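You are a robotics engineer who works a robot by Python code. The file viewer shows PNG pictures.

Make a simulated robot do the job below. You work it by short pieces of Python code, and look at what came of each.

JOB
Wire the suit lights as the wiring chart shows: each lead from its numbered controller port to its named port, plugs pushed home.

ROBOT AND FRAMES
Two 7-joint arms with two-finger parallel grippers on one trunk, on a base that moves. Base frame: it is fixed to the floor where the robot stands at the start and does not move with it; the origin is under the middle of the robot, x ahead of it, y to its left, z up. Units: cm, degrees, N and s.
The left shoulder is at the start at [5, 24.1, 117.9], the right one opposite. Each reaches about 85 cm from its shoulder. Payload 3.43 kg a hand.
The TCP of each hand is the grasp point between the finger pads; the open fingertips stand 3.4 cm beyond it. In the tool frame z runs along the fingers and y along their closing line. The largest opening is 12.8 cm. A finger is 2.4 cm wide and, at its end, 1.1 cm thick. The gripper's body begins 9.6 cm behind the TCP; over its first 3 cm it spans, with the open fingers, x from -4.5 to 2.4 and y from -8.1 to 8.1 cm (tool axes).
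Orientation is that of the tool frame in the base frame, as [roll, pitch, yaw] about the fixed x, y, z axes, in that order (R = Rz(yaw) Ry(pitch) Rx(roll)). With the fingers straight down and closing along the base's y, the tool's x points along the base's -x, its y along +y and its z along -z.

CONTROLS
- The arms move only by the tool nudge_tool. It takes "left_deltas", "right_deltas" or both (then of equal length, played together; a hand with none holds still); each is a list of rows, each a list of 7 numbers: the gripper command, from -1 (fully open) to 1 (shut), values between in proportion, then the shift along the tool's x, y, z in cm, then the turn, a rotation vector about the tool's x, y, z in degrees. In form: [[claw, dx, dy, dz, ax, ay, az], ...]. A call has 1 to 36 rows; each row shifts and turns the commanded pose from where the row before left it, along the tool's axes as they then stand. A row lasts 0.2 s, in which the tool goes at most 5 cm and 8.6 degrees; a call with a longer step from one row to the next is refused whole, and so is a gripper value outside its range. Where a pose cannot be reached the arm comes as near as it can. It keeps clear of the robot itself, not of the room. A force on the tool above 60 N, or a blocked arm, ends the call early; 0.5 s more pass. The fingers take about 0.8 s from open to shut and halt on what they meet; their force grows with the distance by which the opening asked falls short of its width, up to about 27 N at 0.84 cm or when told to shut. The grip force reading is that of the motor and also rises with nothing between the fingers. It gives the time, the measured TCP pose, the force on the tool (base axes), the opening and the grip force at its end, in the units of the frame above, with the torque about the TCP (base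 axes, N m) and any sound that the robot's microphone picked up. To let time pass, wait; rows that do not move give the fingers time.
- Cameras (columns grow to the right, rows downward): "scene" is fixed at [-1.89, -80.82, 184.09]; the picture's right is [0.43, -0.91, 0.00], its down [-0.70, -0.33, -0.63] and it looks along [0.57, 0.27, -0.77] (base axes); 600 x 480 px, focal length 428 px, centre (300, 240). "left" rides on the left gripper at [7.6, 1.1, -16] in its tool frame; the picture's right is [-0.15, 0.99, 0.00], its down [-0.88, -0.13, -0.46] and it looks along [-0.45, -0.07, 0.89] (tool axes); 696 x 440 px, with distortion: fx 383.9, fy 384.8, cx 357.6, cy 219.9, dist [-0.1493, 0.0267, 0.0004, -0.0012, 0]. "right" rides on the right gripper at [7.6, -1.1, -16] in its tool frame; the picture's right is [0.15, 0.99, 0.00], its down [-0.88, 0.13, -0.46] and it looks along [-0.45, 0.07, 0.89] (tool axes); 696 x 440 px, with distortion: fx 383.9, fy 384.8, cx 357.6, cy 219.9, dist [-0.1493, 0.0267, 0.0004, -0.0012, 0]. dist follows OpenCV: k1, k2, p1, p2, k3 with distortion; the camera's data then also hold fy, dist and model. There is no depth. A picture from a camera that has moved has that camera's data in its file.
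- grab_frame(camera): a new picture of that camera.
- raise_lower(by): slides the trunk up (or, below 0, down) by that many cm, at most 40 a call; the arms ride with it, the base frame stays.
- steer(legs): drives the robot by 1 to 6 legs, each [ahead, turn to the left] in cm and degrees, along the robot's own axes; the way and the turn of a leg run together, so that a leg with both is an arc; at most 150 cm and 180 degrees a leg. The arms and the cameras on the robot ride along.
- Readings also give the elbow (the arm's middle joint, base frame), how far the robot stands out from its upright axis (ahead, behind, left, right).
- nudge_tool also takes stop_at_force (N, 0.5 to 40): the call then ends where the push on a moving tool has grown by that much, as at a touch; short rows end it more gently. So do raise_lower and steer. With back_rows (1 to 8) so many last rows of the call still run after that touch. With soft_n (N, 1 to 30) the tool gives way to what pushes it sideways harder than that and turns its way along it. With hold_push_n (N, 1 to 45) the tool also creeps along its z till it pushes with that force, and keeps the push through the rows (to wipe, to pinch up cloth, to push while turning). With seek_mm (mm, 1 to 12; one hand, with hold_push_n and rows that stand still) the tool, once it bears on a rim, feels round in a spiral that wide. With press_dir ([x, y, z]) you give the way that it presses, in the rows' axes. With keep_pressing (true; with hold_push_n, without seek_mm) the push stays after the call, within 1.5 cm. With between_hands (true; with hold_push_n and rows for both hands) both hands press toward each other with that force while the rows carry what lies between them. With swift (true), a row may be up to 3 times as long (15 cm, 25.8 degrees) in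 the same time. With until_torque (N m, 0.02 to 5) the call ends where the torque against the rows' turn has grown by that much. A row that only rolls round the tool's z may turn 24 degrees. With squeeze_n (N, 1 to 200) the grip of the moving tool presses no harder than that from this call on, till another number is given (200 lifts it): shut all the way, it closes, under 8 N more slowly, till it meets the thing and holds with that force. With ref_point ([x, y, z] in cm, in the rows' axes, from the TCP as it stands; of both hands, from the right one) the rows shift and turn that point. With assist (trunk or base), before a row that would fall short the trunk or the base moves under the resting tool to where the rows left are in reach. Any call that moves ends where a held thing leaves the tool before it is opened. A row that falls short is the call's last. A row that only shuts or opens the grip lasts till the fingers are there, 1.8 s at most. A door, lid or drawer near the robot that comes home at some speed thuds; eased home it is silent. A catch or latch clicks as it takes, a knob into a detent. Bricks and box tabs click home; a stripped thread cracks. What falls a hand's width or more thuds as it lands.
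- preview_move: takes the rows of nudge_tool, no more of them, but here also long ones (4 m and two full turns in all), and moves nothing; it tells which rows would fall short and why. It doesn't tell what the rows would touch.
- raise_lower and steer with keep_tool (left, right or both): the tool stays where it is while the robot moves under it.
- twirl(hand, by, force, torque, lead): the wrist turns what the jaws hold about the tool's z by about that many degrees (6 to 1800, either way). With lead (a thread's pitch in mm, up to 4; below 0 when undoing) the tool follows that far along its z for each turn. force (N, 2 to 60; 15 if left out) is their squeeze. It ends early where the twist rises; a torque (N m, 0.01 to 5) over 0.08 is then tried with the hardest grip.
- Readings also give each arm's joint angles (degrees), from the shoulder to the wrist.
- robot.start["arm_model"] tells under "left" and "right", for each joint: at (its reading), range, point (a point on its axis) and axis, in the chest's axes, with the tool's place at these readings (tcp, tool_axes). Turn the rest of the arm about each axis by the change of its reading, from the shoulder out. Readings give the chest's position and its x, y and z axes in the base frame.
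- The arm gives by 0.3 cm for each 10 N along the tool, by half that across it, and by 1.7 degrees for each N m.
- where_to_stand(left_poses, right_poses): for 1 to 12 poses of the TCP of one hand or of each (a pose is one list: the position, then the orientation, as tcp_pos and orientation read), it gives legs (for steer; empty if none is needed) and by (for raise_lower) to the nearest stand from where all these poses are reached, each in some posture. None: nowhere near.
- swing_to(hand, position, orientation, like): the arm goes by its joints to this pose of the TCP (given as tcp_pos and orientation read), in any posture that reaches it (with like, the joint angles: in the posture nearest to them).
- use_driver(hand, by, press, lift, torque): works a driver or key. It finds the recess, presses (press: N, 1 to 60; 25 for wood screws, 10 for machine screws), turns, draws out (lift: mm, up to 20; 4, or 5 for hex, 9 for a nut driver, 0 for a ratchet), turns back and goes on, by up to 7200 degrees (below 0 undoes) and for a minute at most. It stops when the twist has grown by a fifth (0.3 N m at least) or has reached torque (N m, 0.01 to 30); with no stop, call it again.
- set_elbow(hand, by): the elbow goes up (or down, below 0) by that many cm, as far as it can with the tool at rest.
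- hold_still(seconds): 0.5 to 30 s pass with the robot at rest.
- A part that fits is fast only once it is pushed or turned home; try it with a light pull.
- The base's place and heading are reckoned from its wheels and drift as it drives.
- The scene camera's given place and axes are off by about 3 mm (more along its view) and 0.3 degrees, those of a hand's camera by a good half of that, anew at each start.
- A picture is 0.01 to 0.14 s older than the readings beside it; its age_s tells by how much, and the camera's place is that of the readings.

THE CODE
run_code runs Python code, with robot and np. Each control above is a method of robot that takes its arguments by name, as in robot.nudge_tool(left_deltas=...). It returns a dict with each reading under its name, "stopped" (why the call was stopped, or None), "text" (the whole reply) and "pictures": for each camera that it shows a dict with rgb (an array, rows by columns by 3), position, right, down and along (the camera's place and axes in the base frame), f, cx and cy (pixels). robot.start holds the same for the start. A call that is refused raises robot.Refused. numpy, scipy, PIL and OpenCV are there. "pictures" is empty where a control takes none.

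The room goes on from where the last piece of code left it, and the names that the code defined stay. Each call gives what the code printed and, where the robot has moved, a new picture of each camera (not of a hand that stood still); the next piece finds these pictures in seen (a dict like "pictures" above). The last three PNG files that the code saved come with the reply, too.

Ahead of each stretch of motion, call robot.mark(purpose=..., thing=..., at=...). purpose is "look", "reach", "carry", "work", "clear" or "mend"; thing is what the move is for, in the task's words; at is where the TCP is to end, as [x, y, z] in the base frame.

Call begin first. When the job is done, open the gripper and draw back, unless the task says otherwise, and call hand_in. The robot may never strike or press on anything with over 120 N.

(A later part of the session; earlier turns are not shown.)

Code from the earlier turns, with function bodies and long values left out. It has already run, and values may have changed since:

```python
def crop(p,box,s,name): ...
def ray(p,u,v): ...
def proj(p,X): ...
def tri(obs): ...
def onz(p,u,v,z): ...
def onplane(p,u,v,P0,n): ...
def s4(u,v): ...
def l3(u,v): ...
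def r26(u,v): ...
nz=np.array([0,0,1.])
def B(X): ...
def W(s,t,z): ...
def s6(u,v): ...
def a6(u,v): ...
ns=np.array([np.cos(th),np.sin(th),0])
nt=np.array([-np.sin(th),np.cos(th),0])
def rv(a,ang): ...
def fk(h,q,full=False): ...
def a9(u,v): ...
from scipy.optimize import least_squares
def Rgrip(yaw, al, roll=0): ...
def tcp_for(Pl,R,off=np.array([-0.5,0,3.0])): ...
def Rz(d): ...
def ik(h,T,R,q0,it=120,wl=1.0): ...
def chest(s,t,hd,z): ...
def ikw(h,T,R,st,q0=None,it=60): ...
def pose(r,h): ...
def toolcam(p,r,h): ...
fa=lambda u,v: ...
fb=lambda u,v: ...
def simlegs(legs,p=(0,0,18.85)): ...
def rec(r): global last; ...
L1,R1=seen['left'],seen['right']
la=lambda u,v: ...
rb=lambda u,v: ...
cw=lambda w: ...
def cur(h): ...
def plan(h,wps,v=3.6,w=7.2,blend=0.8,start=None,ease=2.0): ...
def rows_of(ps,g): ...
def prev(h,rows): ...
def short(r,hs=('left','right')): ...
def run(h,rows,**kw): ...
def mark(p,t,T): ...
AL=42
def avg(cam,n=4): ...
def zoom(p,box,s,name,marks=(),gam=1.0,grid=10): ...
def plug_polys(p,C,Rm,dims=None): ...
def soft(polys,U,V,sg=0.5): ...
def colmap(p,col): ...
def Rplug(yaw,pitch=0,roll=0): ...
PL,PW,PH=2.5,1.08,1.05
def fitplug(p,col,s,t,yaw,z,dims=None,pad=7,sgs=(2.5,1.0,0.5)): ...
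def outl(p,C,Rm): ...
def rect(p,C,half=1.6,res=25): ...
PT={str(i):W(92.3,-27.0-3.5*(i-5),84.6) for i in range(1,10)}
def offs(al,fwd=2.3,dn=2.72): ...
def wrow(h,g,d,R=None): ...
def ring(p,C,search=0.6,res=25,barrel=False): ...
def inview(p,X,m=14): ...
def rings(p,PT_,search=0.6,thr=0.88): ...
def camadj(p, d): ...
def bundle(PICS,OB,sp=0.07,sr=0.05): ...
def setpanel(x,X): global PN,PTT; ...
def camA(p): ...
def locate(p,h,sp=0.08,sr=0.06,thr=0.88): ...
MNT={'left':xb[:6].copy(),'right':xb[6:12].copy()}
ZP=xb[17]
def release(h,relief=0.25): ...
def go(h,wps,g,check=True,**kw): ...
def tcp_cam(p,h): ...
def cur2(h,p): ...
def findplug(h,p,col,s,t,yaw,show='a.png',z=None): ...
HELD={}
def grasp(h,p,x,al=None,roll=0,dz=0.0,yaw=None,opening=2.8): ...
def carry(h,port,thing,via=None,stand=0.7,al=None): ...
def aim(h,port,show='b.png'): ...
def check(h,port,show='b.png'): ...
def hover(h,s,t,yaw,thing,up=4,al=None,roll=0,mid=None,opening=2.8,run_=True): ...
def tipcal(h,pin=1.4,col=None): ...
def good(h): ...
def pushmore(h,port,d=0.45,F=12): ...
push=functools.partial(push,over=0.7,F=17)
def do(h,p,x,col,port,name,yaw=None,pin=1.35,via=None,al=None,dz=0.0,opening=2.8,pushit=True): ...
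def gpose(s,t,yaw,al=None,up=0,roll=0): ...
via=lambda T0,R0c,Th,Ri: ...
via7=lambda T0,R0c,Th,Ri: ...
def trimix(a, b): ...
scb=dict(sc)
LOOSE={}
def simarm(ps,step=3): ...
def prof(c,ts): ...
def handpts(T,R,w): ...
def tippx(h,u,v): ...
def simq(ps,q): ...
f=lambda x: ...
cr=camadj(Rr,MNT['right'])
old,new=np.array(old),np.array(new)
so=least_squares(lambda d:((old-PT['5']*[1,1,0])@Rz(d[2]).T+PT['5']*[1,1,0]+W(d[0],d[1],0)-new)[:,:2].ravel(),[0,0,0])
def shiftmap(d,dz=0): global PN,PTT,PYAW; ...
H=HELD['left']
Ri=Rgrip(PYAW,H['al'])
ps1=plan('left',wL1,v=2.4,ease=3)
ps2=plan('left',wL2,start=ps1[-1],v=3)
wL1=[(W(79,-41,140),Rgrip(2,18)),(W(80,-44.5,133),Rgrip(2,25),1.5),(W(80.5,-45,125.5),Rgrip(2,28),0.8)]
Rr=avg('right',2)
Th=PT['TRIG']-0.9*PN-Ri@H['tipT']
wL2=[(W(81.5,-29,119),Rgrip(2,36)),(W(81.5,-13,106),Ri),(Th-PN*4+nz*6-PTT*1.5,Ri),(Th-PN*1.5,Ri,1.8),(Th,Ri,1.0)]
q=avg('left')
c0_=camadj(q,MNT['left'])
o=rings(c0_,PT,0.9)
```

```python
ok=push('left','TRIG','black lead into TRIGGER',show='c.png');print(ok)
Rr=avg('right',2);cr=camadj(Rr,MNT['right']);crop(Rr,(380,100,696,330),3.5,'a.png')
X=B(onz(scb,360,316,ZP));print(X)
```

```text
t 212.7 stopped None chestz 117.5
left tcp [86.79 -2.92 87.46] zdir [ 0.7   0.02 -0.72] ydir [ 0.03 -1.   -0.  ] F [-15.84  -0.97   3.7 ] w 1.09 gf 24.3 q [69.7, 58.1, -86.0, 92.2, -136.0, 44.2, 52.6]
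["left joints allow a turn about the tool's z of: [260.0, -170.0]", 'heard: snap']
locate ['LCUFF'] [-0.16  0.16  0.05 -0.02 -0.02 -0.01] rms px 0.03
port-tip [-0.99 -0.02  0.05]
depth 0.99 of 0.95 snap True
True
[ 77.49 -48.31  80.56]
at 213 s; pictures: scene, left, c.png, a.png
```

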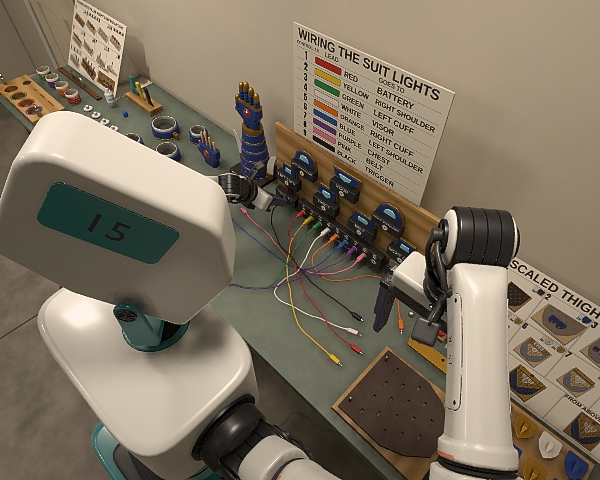

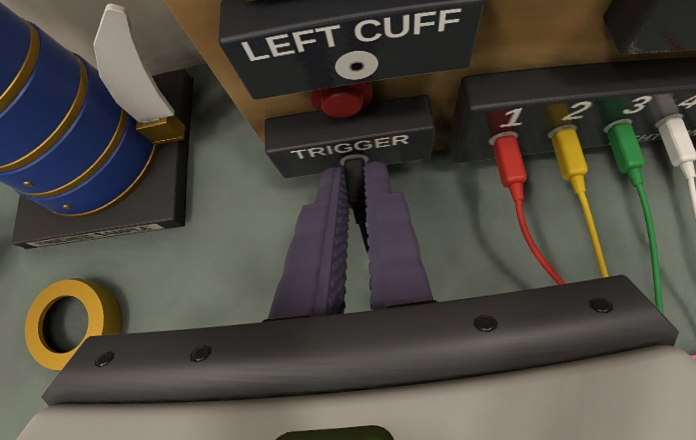

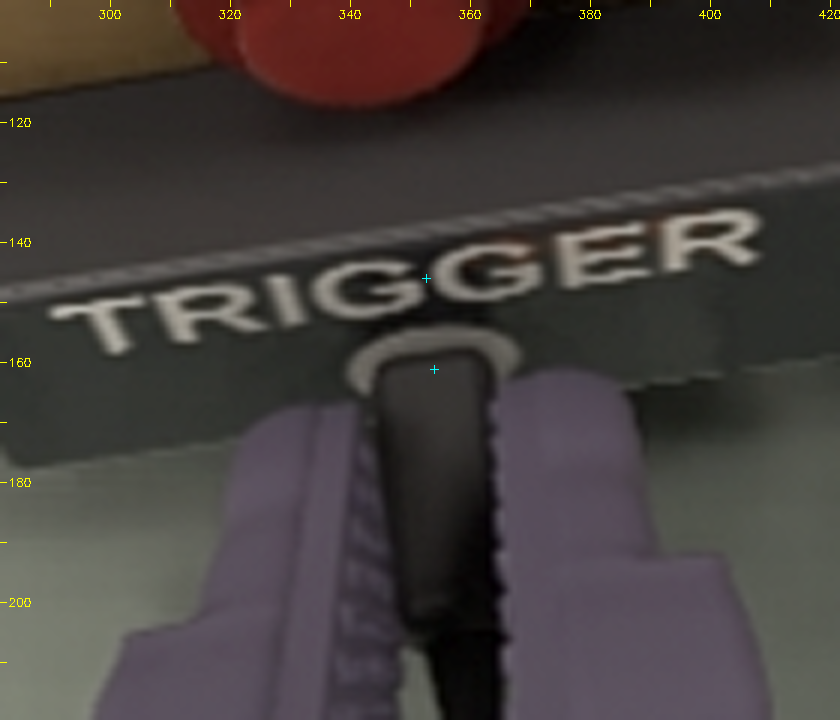

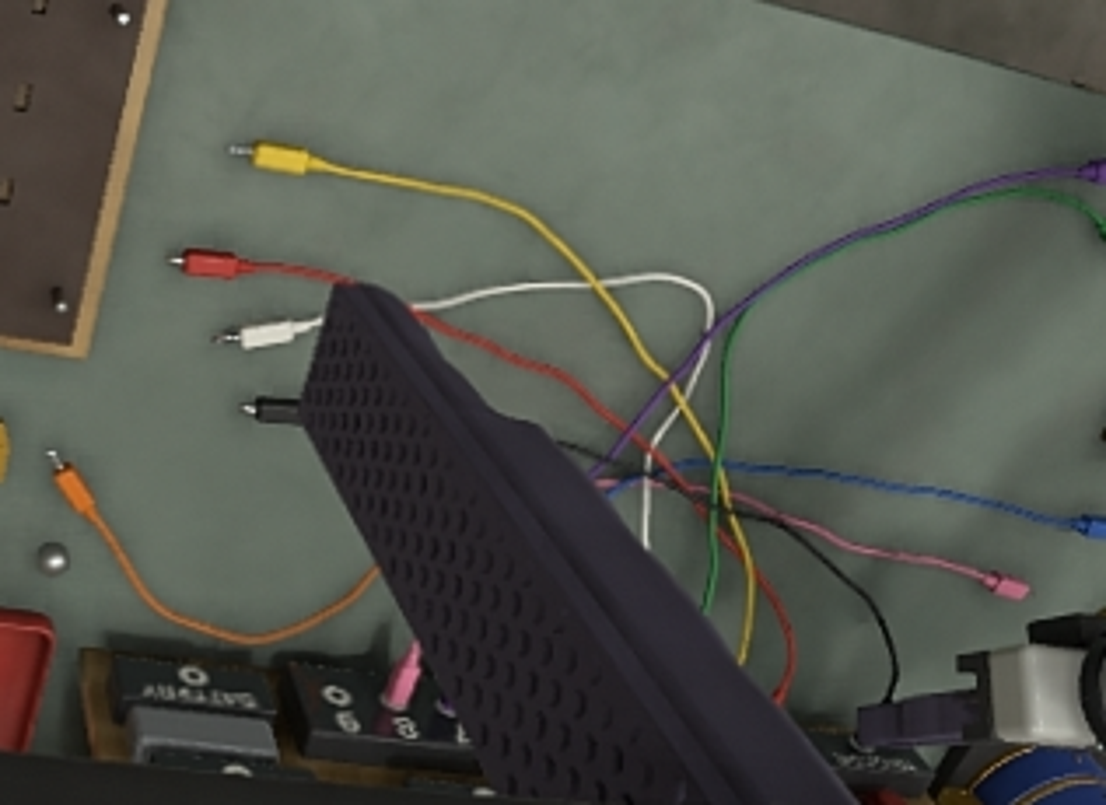

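```python
shiftmap([-0.05,-0.15,0])
X=B(onz(cr,380+280/3.5,100+410/3.5,ZP));print(X)
xw=np.array([X[0],X[1],-85]);mid=[gpose(80,-20,-35,up=11)]
t=hover('left',*xw,'',run_=False,mid=mid);print(t)
if t=='every row is in reach':
    release('left',0.4)
    La=hover('left',*xw,'black lead, controller plug',mid=mid)
    if La is not None:x=findplug('left',La,'black',*xw)
```

```text
panel yaw 1.9866141195869356 [ 91.34 -25.19  84.9 ]
[ 77.1  -46.41  80.56]
every row is in reach
t 213.7 stopped None chestz 117.44
left tcp [87.06 -2.96 87.38] zdir [ 0.71  0.02 -0.7 ] ydir [ 0.03 -1.   -0.  ] F [ 0.28  0.41 -0.3 ] w 2.3 gf 0.0 q [69.1, 58.1, -85.7, 92.4, -137.7, 43.5, 53.8]
["left joints allow a turn about the tool's z of: [260.0, -170.0]"]
t 217.5 stopped None chestz 117.84
left tcp [ 76.77 -43.9   87.21] zdir [ 0.06 -0.74 -0.67] ydir [-1.   -0.09  0.01] F [ 0.1 -0.6  0.7] w 2.81 gf 0.1 q [68.6, 22.7, -84.6, 77.4, -74.0, 45.3, -48.8]
["left joints allow a turn about the tool's z of: [120.0, -280.0]"]
black plug at [ 76.55 -46.17 -49.89]
at 218 s; pictures: scene, left, a.png
```

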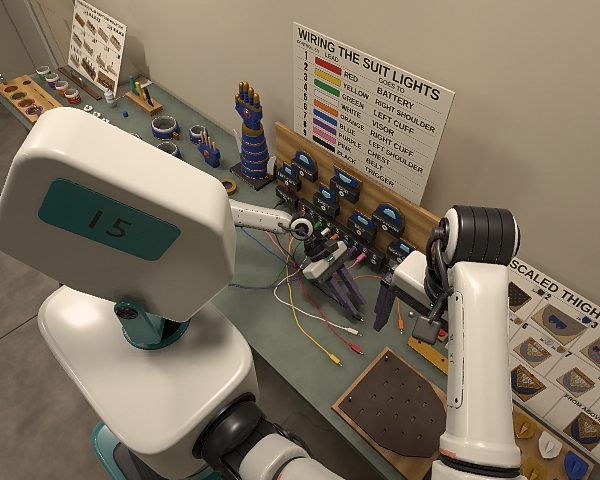

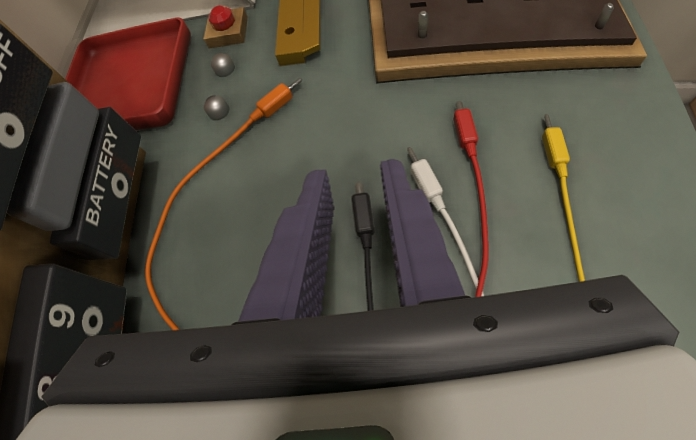

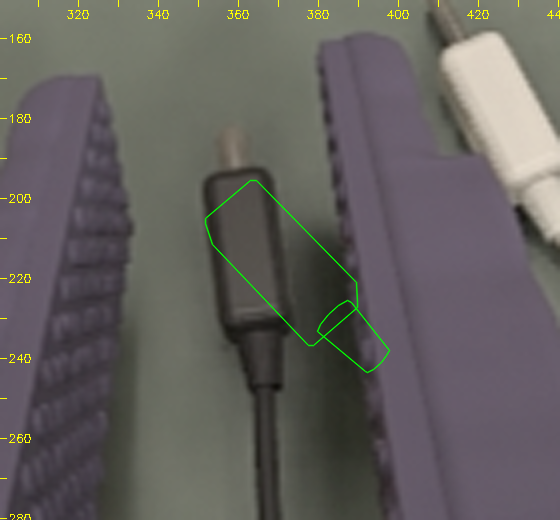

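```python
def manual(h,p,f,b,show='a.png'):
    c=camadj(p,MNT[h]);F_,B_=onz(c,*f,ZP+0.5),onz(c,*b,ZP+0.5);d=B(F_-B_);a=(F_-B_)/np.linalg.norm(F_-B_);C=B(F_-a*PL/2);x=np.array([C[0],C[1],np.degrees(np.arctan2(d[1],d[0]))]);print(x,'len',np.linalg.norm(d))
    uv=proj(c,W(x[0],x[1],ZP)).astype(int);zoom(c,(uv[0]-70,uv[1]-65,uv[0]+70,uv[1]+65),5,show,outl(c,W(x[0],x[1],ZP),Rplug(x[2])),gam=.7);return x
x=manual('left',La,(360.0,193.0),(364.0,230.5))
cl,o=locate(La,'left')
for col,q,y in [('orange',(274,100),-136),('white',(427,180),-68),('red',(466,128),-86),('yellow',(557,148),-90)]:
    X=B(onz(camadj(La,MNT['left']),*q,ZP));LOOSE[col]=findplug('left',La,col,X[0],X[1],y,show=None)
```

```text
[ 77.09 -46.38 -85.28] len 2.578312947691292
locate ['9', 'BATT'] [ 0.01 -0.04  0.01  0.02 -0.   -0.01] rms px 0.06
orange plug at [  83.74  -56.19 -136.7 ]
white plug at [ 72.79 -48.67 -70.59]
red plug at [ 69.77 -52.49 -84.78]
yellow plug at [ 63.7  -50.63 -88.76]
at 218 s; pictures: a.png
```

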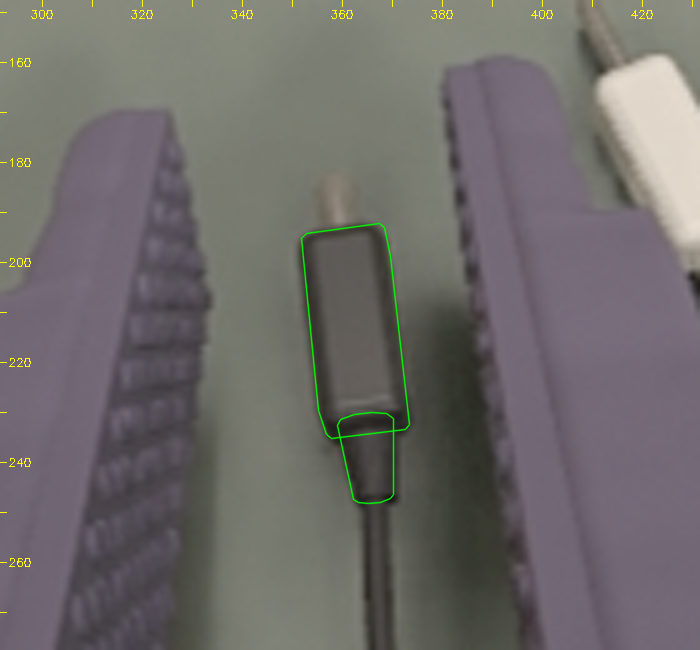

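```python
def carry(h,port,thing,via=None,stand=0.7,al=None):
    H=HELD[h];Ri=Rgrip(PYAW,H['al']);T0,R0c=cur2(h,H['pic'])
    Th=PT[port]-stand*PN-Ri@H['tipT']
    mark('carry',thing,Th+PN*(stand+H['pin']))
    wps=(via(T0,R0c,Th,Ri) if via else [(T0+nz*5,R0c,2.5),(Th-PN*4+nz*1.5,Ri)])+[(Th-PN*1.2,Ri,1.8),(Th,Ri,1.0)]
    ps=plan(h,wps,start=(T0,R0c),blend=0.9);rows=rows_of(ps,1.)
    t=prev(h,rows[:36])
    if t!='every row is in reach':print('NOT RUN',t);return False
    for i in range(0,len(rows),36):
        r=run(h,rows[i:i+36])
        if r['stopped']:break
    return aim(h,port)
if grasp('left',La,x):
    c,tip=tipcal('left',0.95);zoom(c,(290,120,430,250),4,'a.png',[proj(c,tip)],gam=.7)
    carry('left','9','black lead to controller port 9',lambda T0,R0c,Th,Ri:[(T0+nz*5+nt*1,R0c,2.5),(Th-PN*4+nz*2.5,Ri)])
```

```text
t 219.5 stopped None chestz 117.84
left tcp [ 76.9  -44.02  83.19] zdir [ 0.07 -0.74 -0.67] ydir [-1.   -0.09 -0.  ] F [ 0.82 -0.25  1.3 ] w 1.1 gf 27.4 q [64.7, 20.9, -84.8, 73.2, -74.3, 43.5, -53.5]
["left joints allow a turn about the tool's z of: [120.0, -290.0]"]
tip cam [-0.22 -3.72 21.92] tool [1.09 0.04 5.15] px [353.71 154.8 ]
t 223.8 stopped None chestz 117.79
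left tcp [ 86.53 -39.19  87.42] zdir [ 0.75  0.02 -0.67] ydir [ 0.03 -1.    0.  ] F [-0.16  0.47 -1.  ] w 1.09 gf 27.2 q [73.5, 7.3, -94.9, 80.6, -154.2, 72.3, 86.8]
["left joints allow a turn about the tool's z of: [290.0, -90.0]"]
locate ['9', 'BATT', 'RCUFF', 'BELT'] [-0.18  0.    0.01  0.   -0.01 -0.1 ] rms px 0.1
port-tip [ 0.7  -0.11  0.1 ]
at 224 s; pictures: scene, left, a.png, b.png
```

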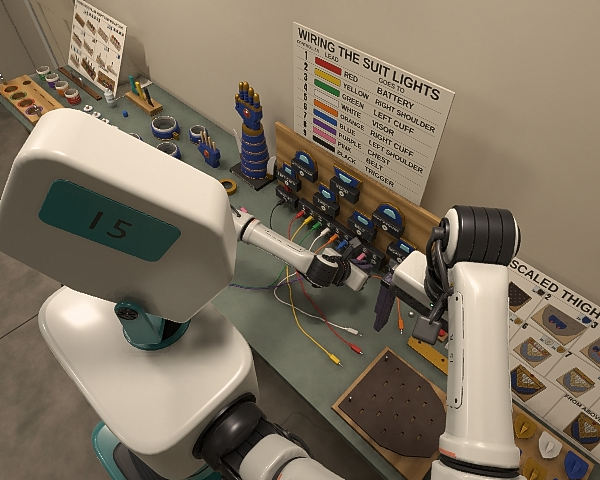

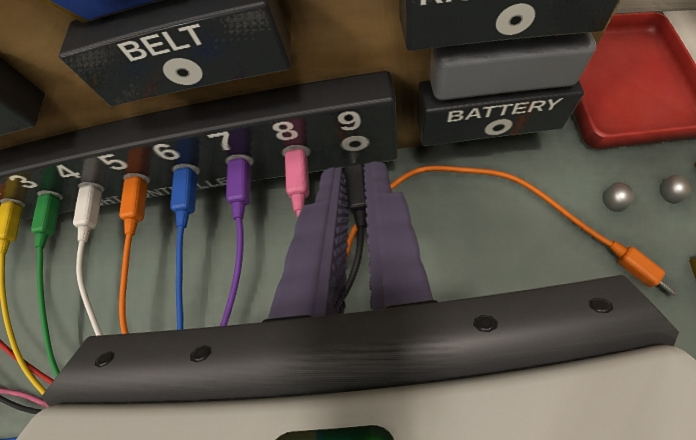

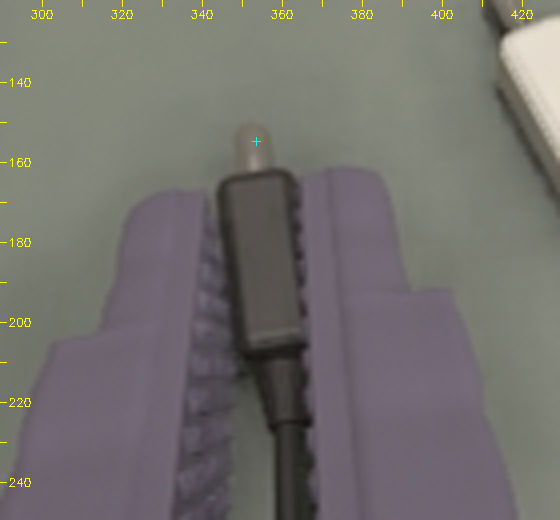

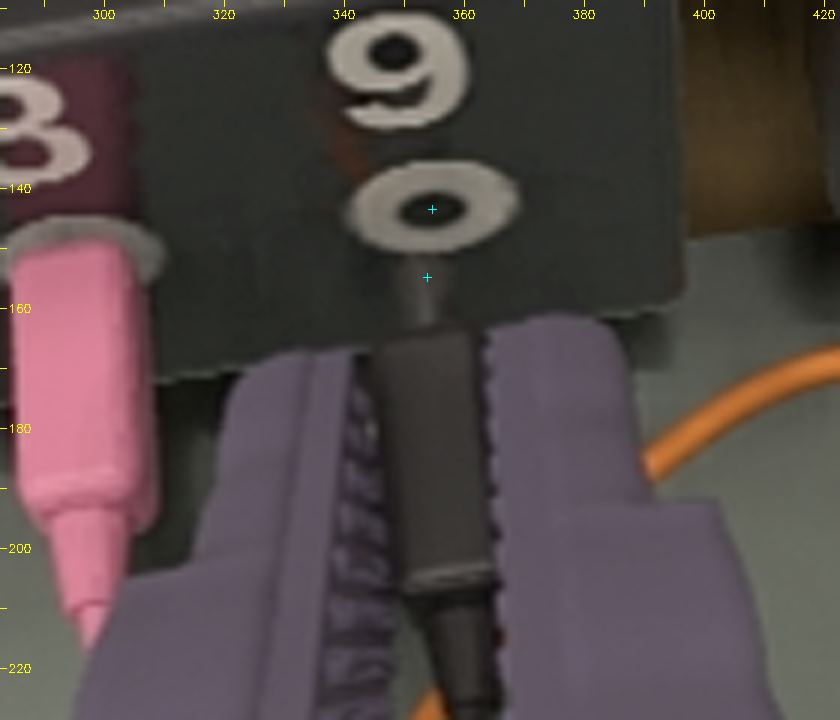

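```python
tippx('left',352.9,150.3);aim('left','9')
ok=push('left','9','black lead into controller port 9',show='c.png');print(ok)
```

```text
tip cam [-0.27 -4.01 22.03] tool [1.29 0.03 5.38]
locate ['9', 'BATT', 'RCUFF', 'BELT'] [-0.18  0.    0.01  0.   -0.01 -0.1 ] rms px 0.1
port-tip [ 0.39 -0.13  0.1 ]
t 226.8 stopped None chestz 117.51
left tcp [ 87.91 -39.33  87.74] zdir [ 0.74  0.02 -0.68] ydir [ 0.03 -1.   -0.  ] F [-12.16   2.82   0.  ] w 1.09 gf 27.1 q [73.9, 5.7, -94.1, 76.0, -152.2, 70.2, 84.1]
["left joints allow a turn about the tool's z of: [290.0, -100.0]", 'heard: snap']
locate ['BATT', 'RCUFF', 'BELT'] [-0.04 -0.01 -0.1   0.04  0.01 -0.11] rms px 0.1
port-tip [-1.01 -0.01  0.02]
depth 1.01 of 0.95 snap True
True
at 227 s; pictures: scene, left, b.png, c.png
```

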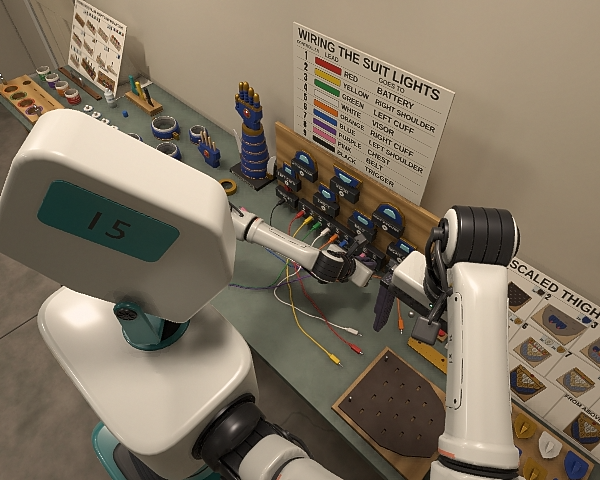

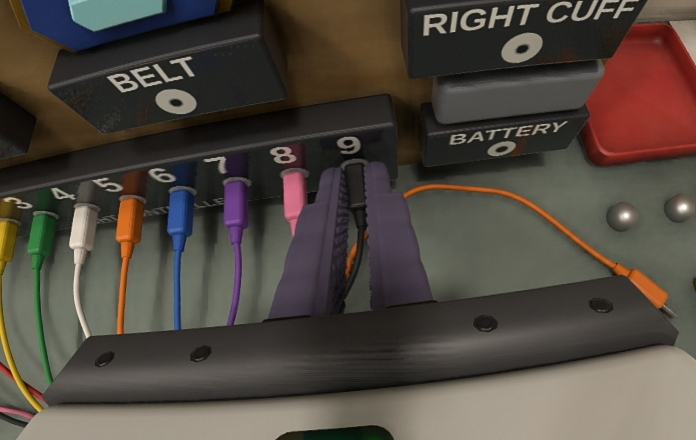

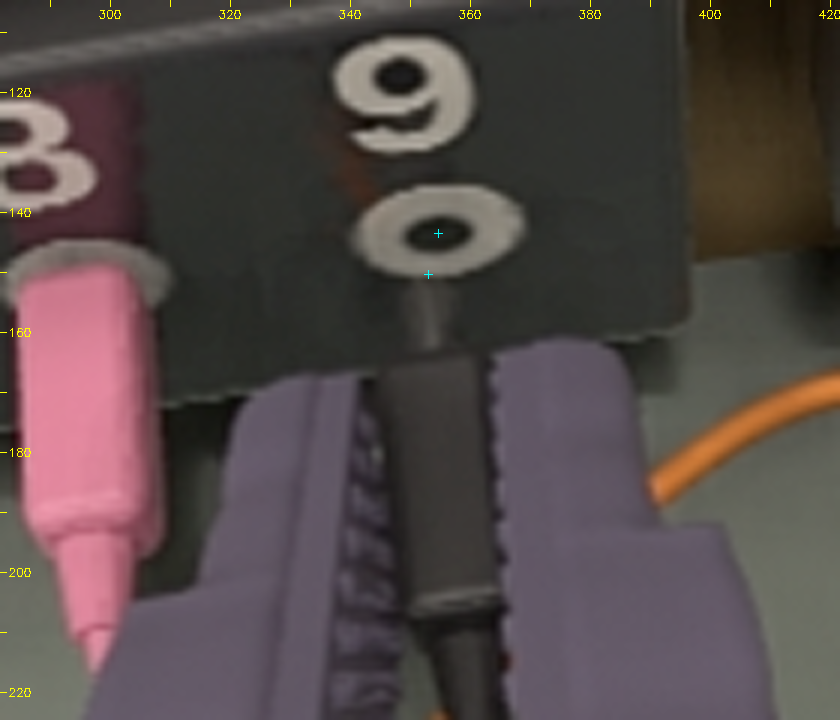

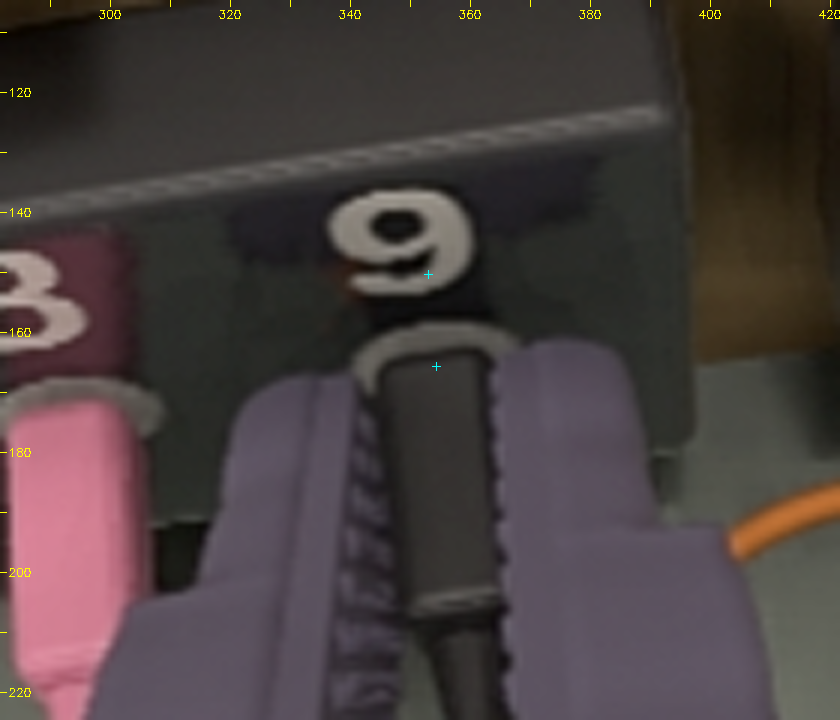

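```python
def nxt(col,thing,yaw=None,mid=None,relief=0.35,**kw):
    global La,x
    xw=LOOSE[col];y=xw[2] if yaw is None else yaw
    t=hover('left',xw[0],xw[1],y,'',run_=False,mid=mid,**kw);print(t)
    if t=='every row is in reach':
        release('left',relief)
        La=hover('left',xw[0],xw[1],y,thing,mid=mid,**kw)
        if La is not None:x=findplug('left',La,col,*xw)
nxt('red','red lead, BATTERY plug')
```

```text
every row is in reach
t 227.9 stopped None chestz 117.74
left tcp [ 88.28 -39.34  87.77] zdir [ 0.75  0.02 -0.67] ydir [ 0.03 -1.   -0.  ] F [-0.69 -0.45  0.1 ] w 2.3 gf 0.0 q [73.8, 5.7, -94.2, 75.9, -153.0, 70.0, 84.4]
["left joints allow a turn about the tool's z of: [290.0, -100.0]"]
t 231.7 stopped None chestz 117.56
left tcp [ 69.58 -50.14  87.06] zdir [ 0.07 -0.74 -0.67] ydir [-1.   -0.09  0.  ] F [ 0.   -0.32 -0.7 ] w 2.8 gf 0.1 q [85.6, 17.5, -111.3, 92.4, -74.4, 21.4, -26.7]
["left joints allow a turn about the tool's z of: [140.0, -310.0]"]
red plug at [ 69.67 -52.5  -85.51]
at 232 s; pictures: scene, left, a.png
```

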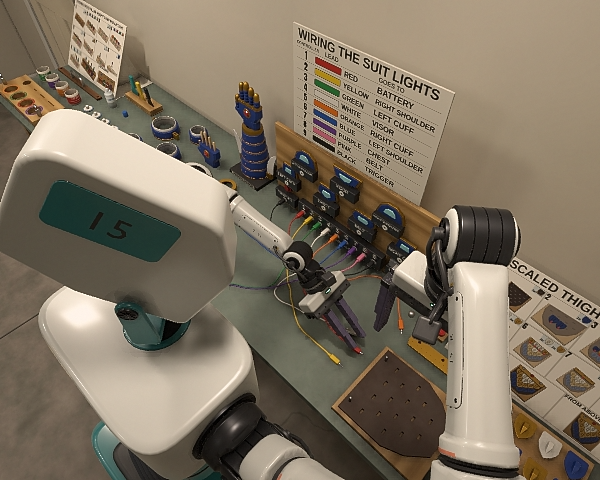

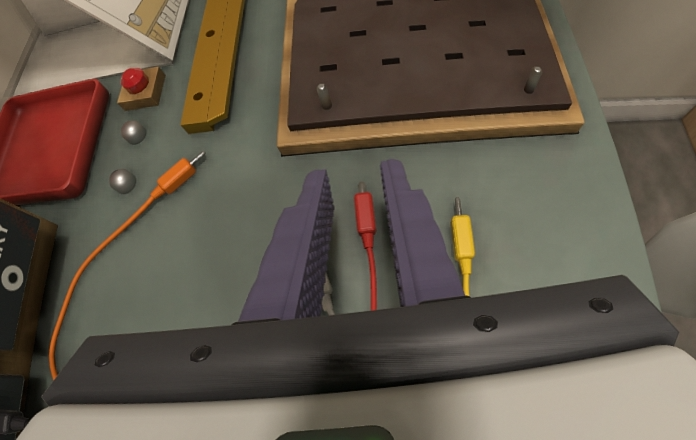

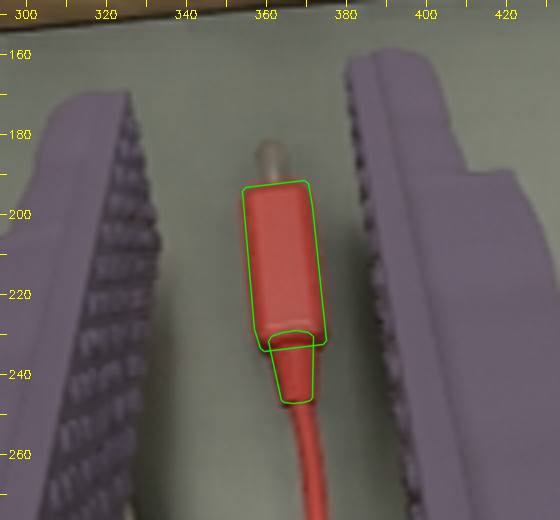

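```python
viaB=lambda T0,R0c,Th,Ri:[(T0+nz*6+nt*1.5+ns*1,R0c,2.5),(Th-PN*4.5+nz*2.5,Ri)]
ok=do('left',La,x,'red','BATT','BATTERY',pin=0.97,via=viaB,dz=0.04);print(ok)
```

```text
t 233.8 stopped None chestz 117.56
left tcp [ 69.53 -50.12  83.25] zdir [ 0.06 -0.74 -0.67] ydir [-1.   -0.08  0.  ] F [-0.38  0.5   0.2 ] w 1.12 gf 27.2 q [79.3, 16.5, -110.3, 88.0, -73.9, 21.4, -33.2]
["left joints allow a turn about the tool's z of: [140.0, -310.0]"]
front shift 0.16 contrast 0.94
tip cam [-0.24 -3.87 21.99] tool [1.18 0.04 5.28] px [353.48 152.57]
t 238.5 stopped None chestz 117.51
left tcp [ 86.82 -47.8   87.15] zdir [ 0.74  0.02 -0.67] ydir [ 0.03 -1.    0.  ] F [ 0.6   0.42 -0.5 ] w 1.11 gf 27.1 q [74.9, -9.3, -98.0, 63.0, -150.1, 70.1, 88.0]
["left joints allow a turn about the tool's z of: [150.0, -90.0]"]
locate ['BATT', 'RCUFF'] [-0.28  0.04 -0.01 -0.01 -0.02 -0.01] rms px 0.02
port-tip [0.62 0.02 0.14]
t 241.6 stopped None chestz 117.56
left tcp [ 88.36 -47.95  87.39] zdir [ 0.73  0.02 -0.68] ydir [ 0.03 -1.    0.  ] F [-11.68   1.09   1.3 ] w 1.11 gf 26.9 q [75.2, -10.9, -97.0, 57.3, -148.2, 67.2, 84.5]
["left joints allow a turn about the tool's z of: [150.0, -90.0]", 'heard: snap']
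locate ['RCUFF'] [-0.2   0.01 -0.01 -0.   -0.02 -0.01] rms px 0.02
port-tip [-0.9   0.01 -0.12]
depth 0.89 of 0.97 snap True
True
at 242 s; pictures: scene, left, a.png, b.png, c.png
```

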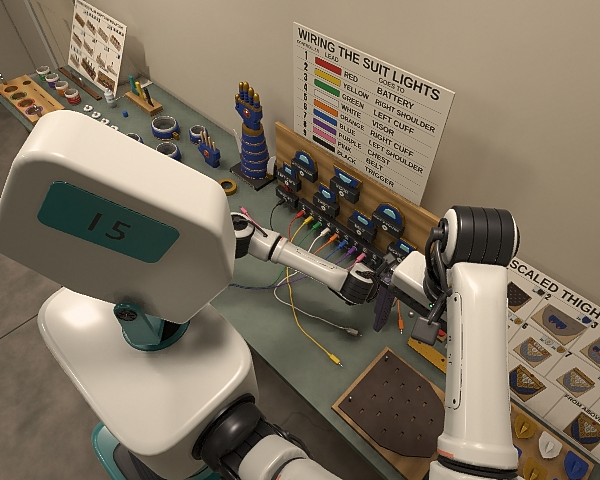

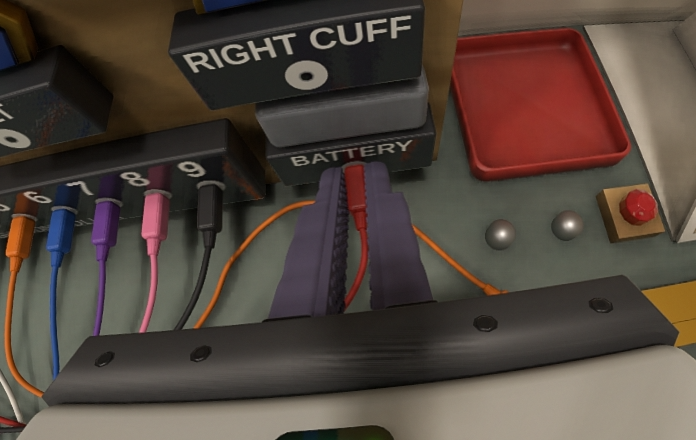

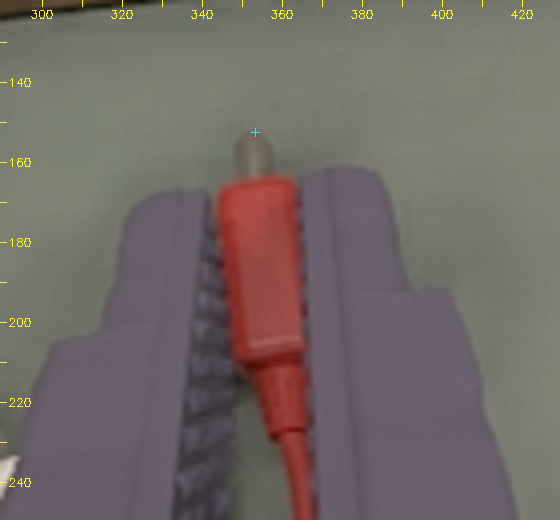

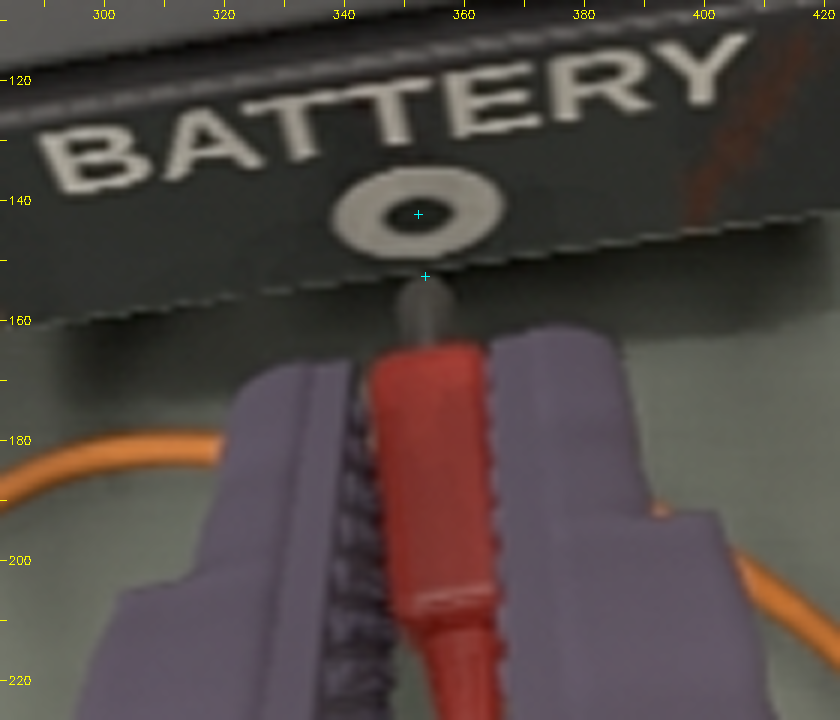

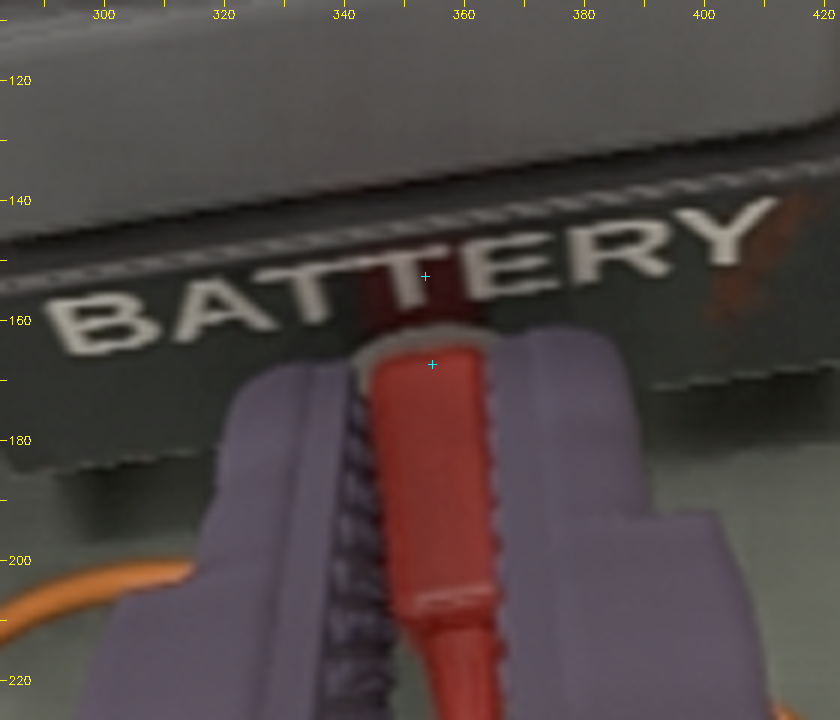

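```python
cq=HELD['left']['c'];print('ball',B(onz(cq,499,234,80.75)),B(onz(cq,484,235,80.75)),B(onz(camadj(La,MNT['left']),122,181,80.75)))
xo=findplug('left',La,'orange',*LOOSE['orange'],show='a.png')
T,R=gpose(83.8,-56.15,-90,42);hp=handpts(T,R,3.7);print(hp[:4].round(1),hp[16:24,0].max(),hp[24:,0].max(),B(PT['RCUFF']),B(PT['RSH']))
cp=B(np.array(last['chest position']));hd=last['robot x, y, heading'][2]+18.85
for zc in(117.6,112,110,108):
    q,e,m=ikw('left',T,R,(cp[0],cp[1],hd,zc),[75,10,-90,50,-70,45,-60],80);print(zc,np.round(q),round(e,2))
print(hover('left',83.3,-56.15,-90,'',up=12,run_=False,mid=[gpose(82,-50,-45,up=12)]))
```

```text
ball [ 88.48 -56.07  80.75] [ 88.52 -55.12  80.75] [ 88.27 -55.98  80.75]
orange plug at [  83.65  -56.22 -137.29]
[[ 86.8 -55.4  80. ]
 [ 86.8 -51.8  83.3]
 [ 80.9 -55.4  80. ]
 [ 80.9 -51.8  83.3]] 89.9 90.4 [ 92.08 -46.62  92.57] [ 91.86 -40.18 100.57]
117.6 [ 69. -16. -73.  14. -68.  60. -83.] 0.71
112 [ 74. -10. -78.  27. -65.  60. -72.] 0.0
110 [ 75.  -8. -78.  31. -65.  60. -69.] 0.0
108 [ 77.  -6. -79.  34. -65.  60. -66.] 0.0
every row is in reach
at 242 s; pictures: scene, a.png
```

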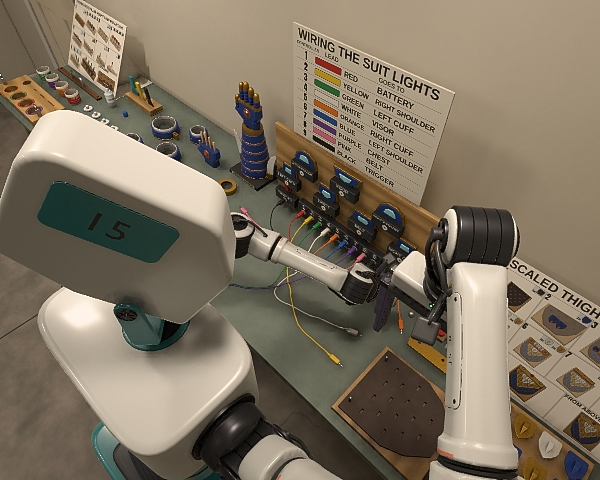

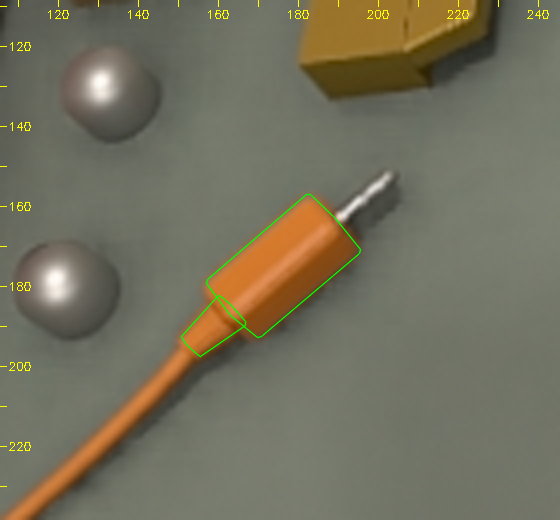

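```python
release('left',0.35)
La=hover('left',83.5,-56.15,-90,'orange lead, RIGHT CUFF plug',up=12,mid=[gpose(82,-51,-45,up=11)],opening=3.7)
r=rec(robot.raise_lower(by=-8));short(r,('left',));print(r['stands out'],B(np.array(r['chest position'])))
La=avg('left');x=findplug('left',La,'orange',*xo)
cl,o=locate(La,'left')
```

```text
t 242.8 stopped None chestz 117.52
left tcp [ 88.6  -47.66  87.38] zdir [ 0.74  0.02 -0.67] ydir [ 0.03 -1.    0.01] F [-0.44 -0.57  0.3 ] w 2.29 gf 0.0 q [75.1, -10.6, -97.3, 57.7, -149.2, 67.1, 85.3]
["left joints allow a turn about the tool's z of: [150.0, -90.0]"]
t 246.4 stopped None chestz 117.67
left tcp [ 83.48 -53.84  95.22] zdir [-0.01 -0.74 -0.67] ydir [-1.    0.    0.01] F [-0.09 -0.03 -0.1 ] w 3.7 gf 0.1 q [79.5, -5.0, -80.0, 37.8, -63.8, 60.9, -61.9]
["left joints allow a turn about the tool's z of: [110.0, -240.0]"]
t 247.9 stopped None chestz 109.63
left tcp [ 83.44 -53.73  87.28] zdir [-0.   -0.74 -0.67] ydir [-1.   -0.    0.01] F [-0.09 -0.35  0.3 ] w 3.7 gf 0.1 q [79.8, -4.7, -80.3, 38.4, -63.8, 60.6, -61.3]
[65.0, 28.0, 29.6, 54.3] [ 24.92 -39.65 109.63]
orange plug at [  83.81  -56.4  -137.35]
no rings
at 248 s; pictures: scene, right, left, a.png
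```

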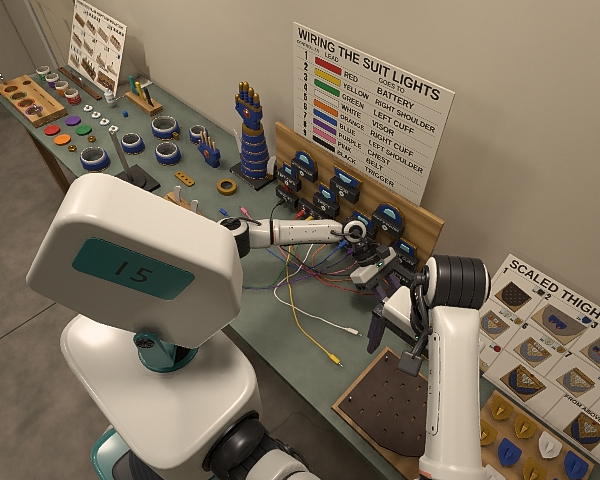

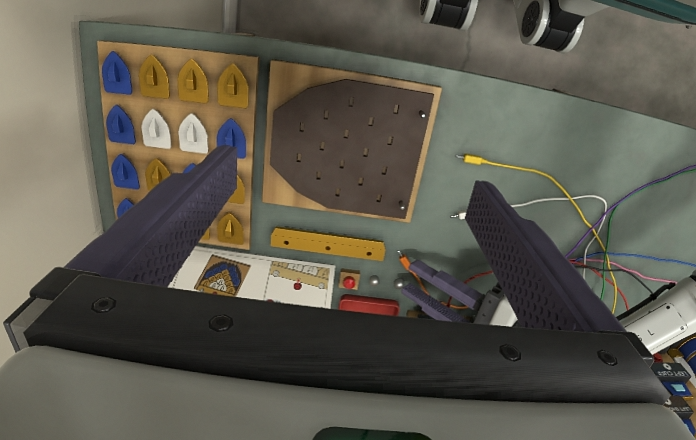

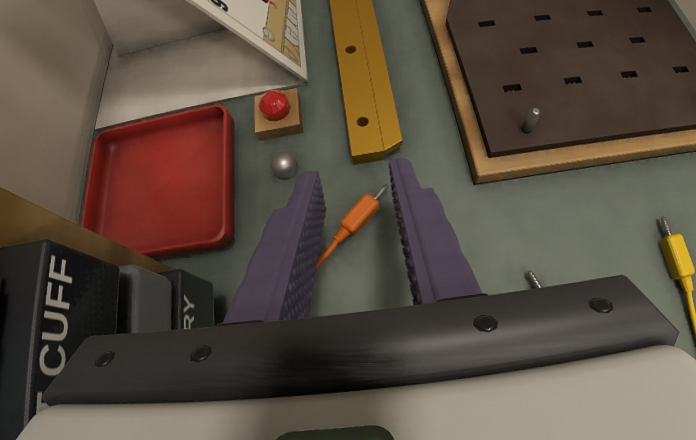

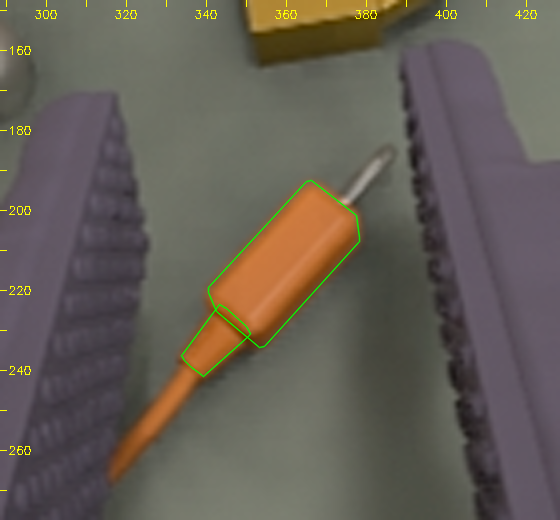

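```python
T0,R0c=cur2('left',La);T1,R1_=gpose(83.85,-56.35,-90,up=0.12);T2,R2_=gpose(81.6,-56.35,-100,up=0.12)
ps=plan('left',[(T1+nz*1.5,R1_),(T1,R1_)],v=1.4,start=(T0,R0c),blend=0.4)+plan('left',[(T2,R2_)],v=0.5,w=2.5,start=(T1,R1_),ease=1)[1:]
rows=rows_of(ps,cw(3.7));t=prev('left',rows);print(len(rows),t)
mark('reach','orange lead, RIGHT CUFF plug',T2)
if t=='every row is in reach':r=run('left',rows,stop_at_force=6)
La=avg('left');x=findplug('left',La,'orange',83,-56.4,-110)
```

```text
11 every row is in reach
t 251.2 stopped None chestz 109.63
left tcp [ 81.89 -54.01  83.1 ] zdir [-0.13 -0.74 -0.66] ydir [-0.98  0.18 -0.  ] F [0.22 0.6  0.1 ] w 3.69 gf 0.2 q [77.3, -15.9, -76.9, 14.3, -60.5, 71.6, -84.2]
["left joints allow a turn about the tool's z of: [90.0, -250.0]"]
orange plug at [  82.06  -56.62 -134.58]
at 251 s; pictures: scene, left, a.png
```

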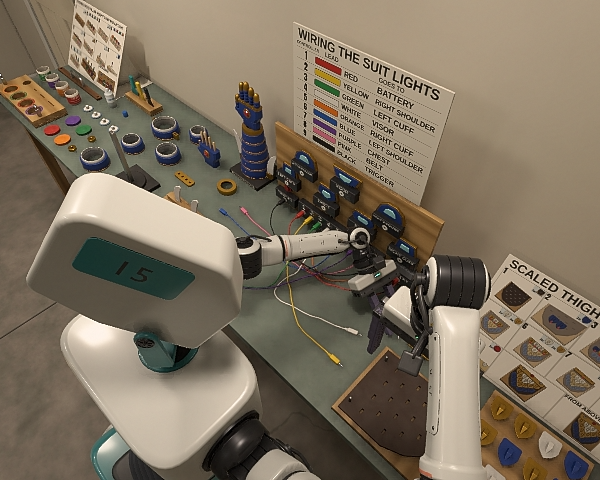

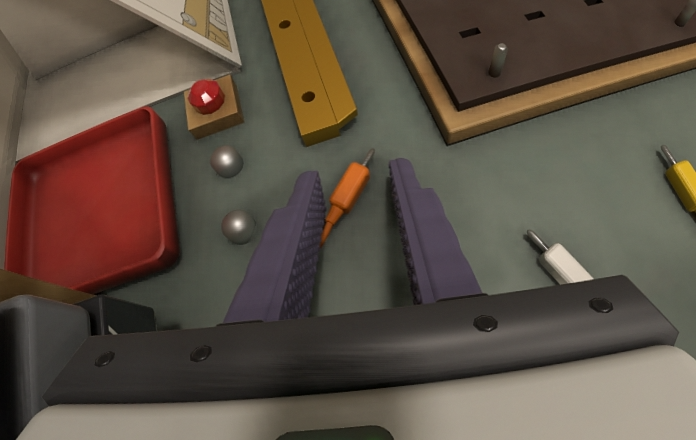

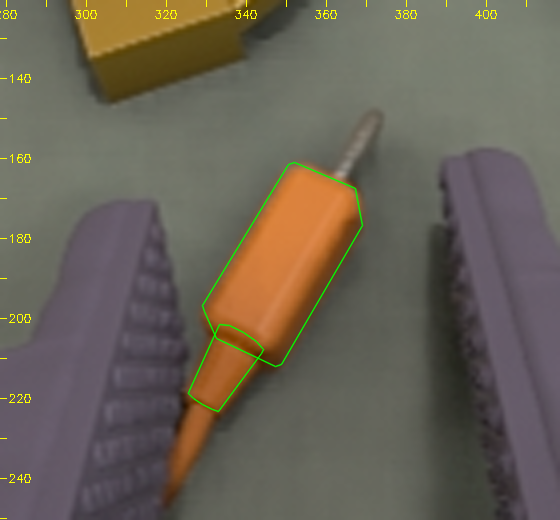

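```python
T0,R0c=cur2('left',La);ah=np.array([np.cos(np.radians(-100)),np.sin(np.radians(-100))])
cxy=x[:2]+0.25*ah+np.array([0.1,0]);T1,R1_=gpose(*cxy,-100,up=0.08);print(B(T1-T0))
rows=rows_of(plan('left',[(T1,R1_)],v=0.5,start=(T0,R0c),ease=1),cw(3.5))+[[cw(w),0,0,0,0,0,0] for w in(2.9,2.4,2.0,1.6)]+[[1.,0,0,0,0,0,0]]
t=prev('left',rows);print(t)
if t=='every row is in reach':
    r=run('left',rows);q=avg('left');HELD['left']=dict(pic=q,al=AL,x=np.r_[cxy,-100],r=r)
    c,tip=tipcal('left',1.35,'orange');zoom(c,(290,120,430,250),6,'a.png',[proj(c,tip)],gam=.8)
```

```text
[ 0.52 -0.47  0.11]
left hand would fall short: row 2 (row 2: the arm is stretched; short by 0.4 cm and 0.0 degrees; the last pose is in reach with the trunk moved by -5.0 cm; with assist the robot looks for a place from which the rows are in reach)
at 251 s; pictures: scene
```

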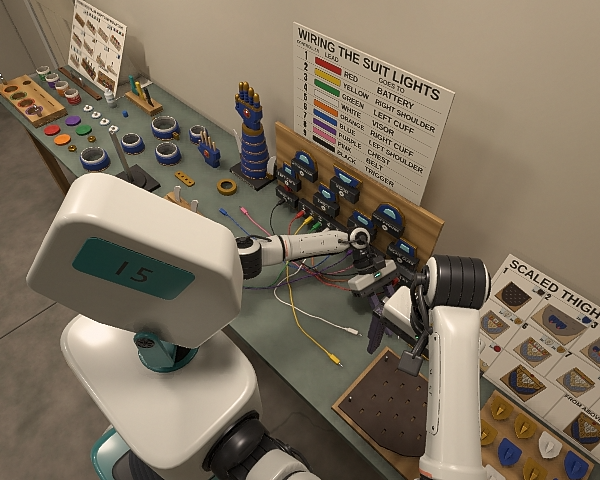

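```python
cxy2=cxy-np.array([0.55,0]);T1,R1_=gpose(*cxy2,-99.7,up=0.08);print(B(T1-T0))
rows=rows_of(plan('left',[(T1,R1_)],v=0.5,start=(T0,R0c),ease=1),cw(3.5))+[[cw(w),0,0,0,0,0,0] for w in(2.9,2.4,2.0,1.6)]+[[1.,0,0,0,0,0,0]]
t=prev('left',rows);print(t)
if t=='every row is in reach':
    r=run('left',rows);q=avg('left');HELD['left']=dict(pic=q,al=AL,x=np.r_[cxy,-100],r=r)
    c,tip=tipcal('left',1.35,'orange');zoom(c,(290,120,430,250),6,'a.png',[proj(c,tip)],gam=.8)
```

```text
[-0.04 -0.47  0.11]
every row is in reach
t 254.8 stopped None chestz 109.63
left tcp [ 81.93 -54.56  83.25] zdir [-0.12 -0.73 -0.67] ydir [-0.99  0.17 -0.  ] F [ 0.35 -0.41  0.6 ] w 1.09 gf 26.8 q [77.5, -16.0, -77.4, 15.6, -61.1, 70.7, -82.2]
["left joints allow a turn about the tool's z of: [90.0, -10.0]"]
front shift -0.80 contrast -0.08
tip cam [-0.26 -4.07 22.1 ] tool [1.32 0.04 5.47] px [353.15 149.39]
at 255 s; pictures: scene, left, a.png
```

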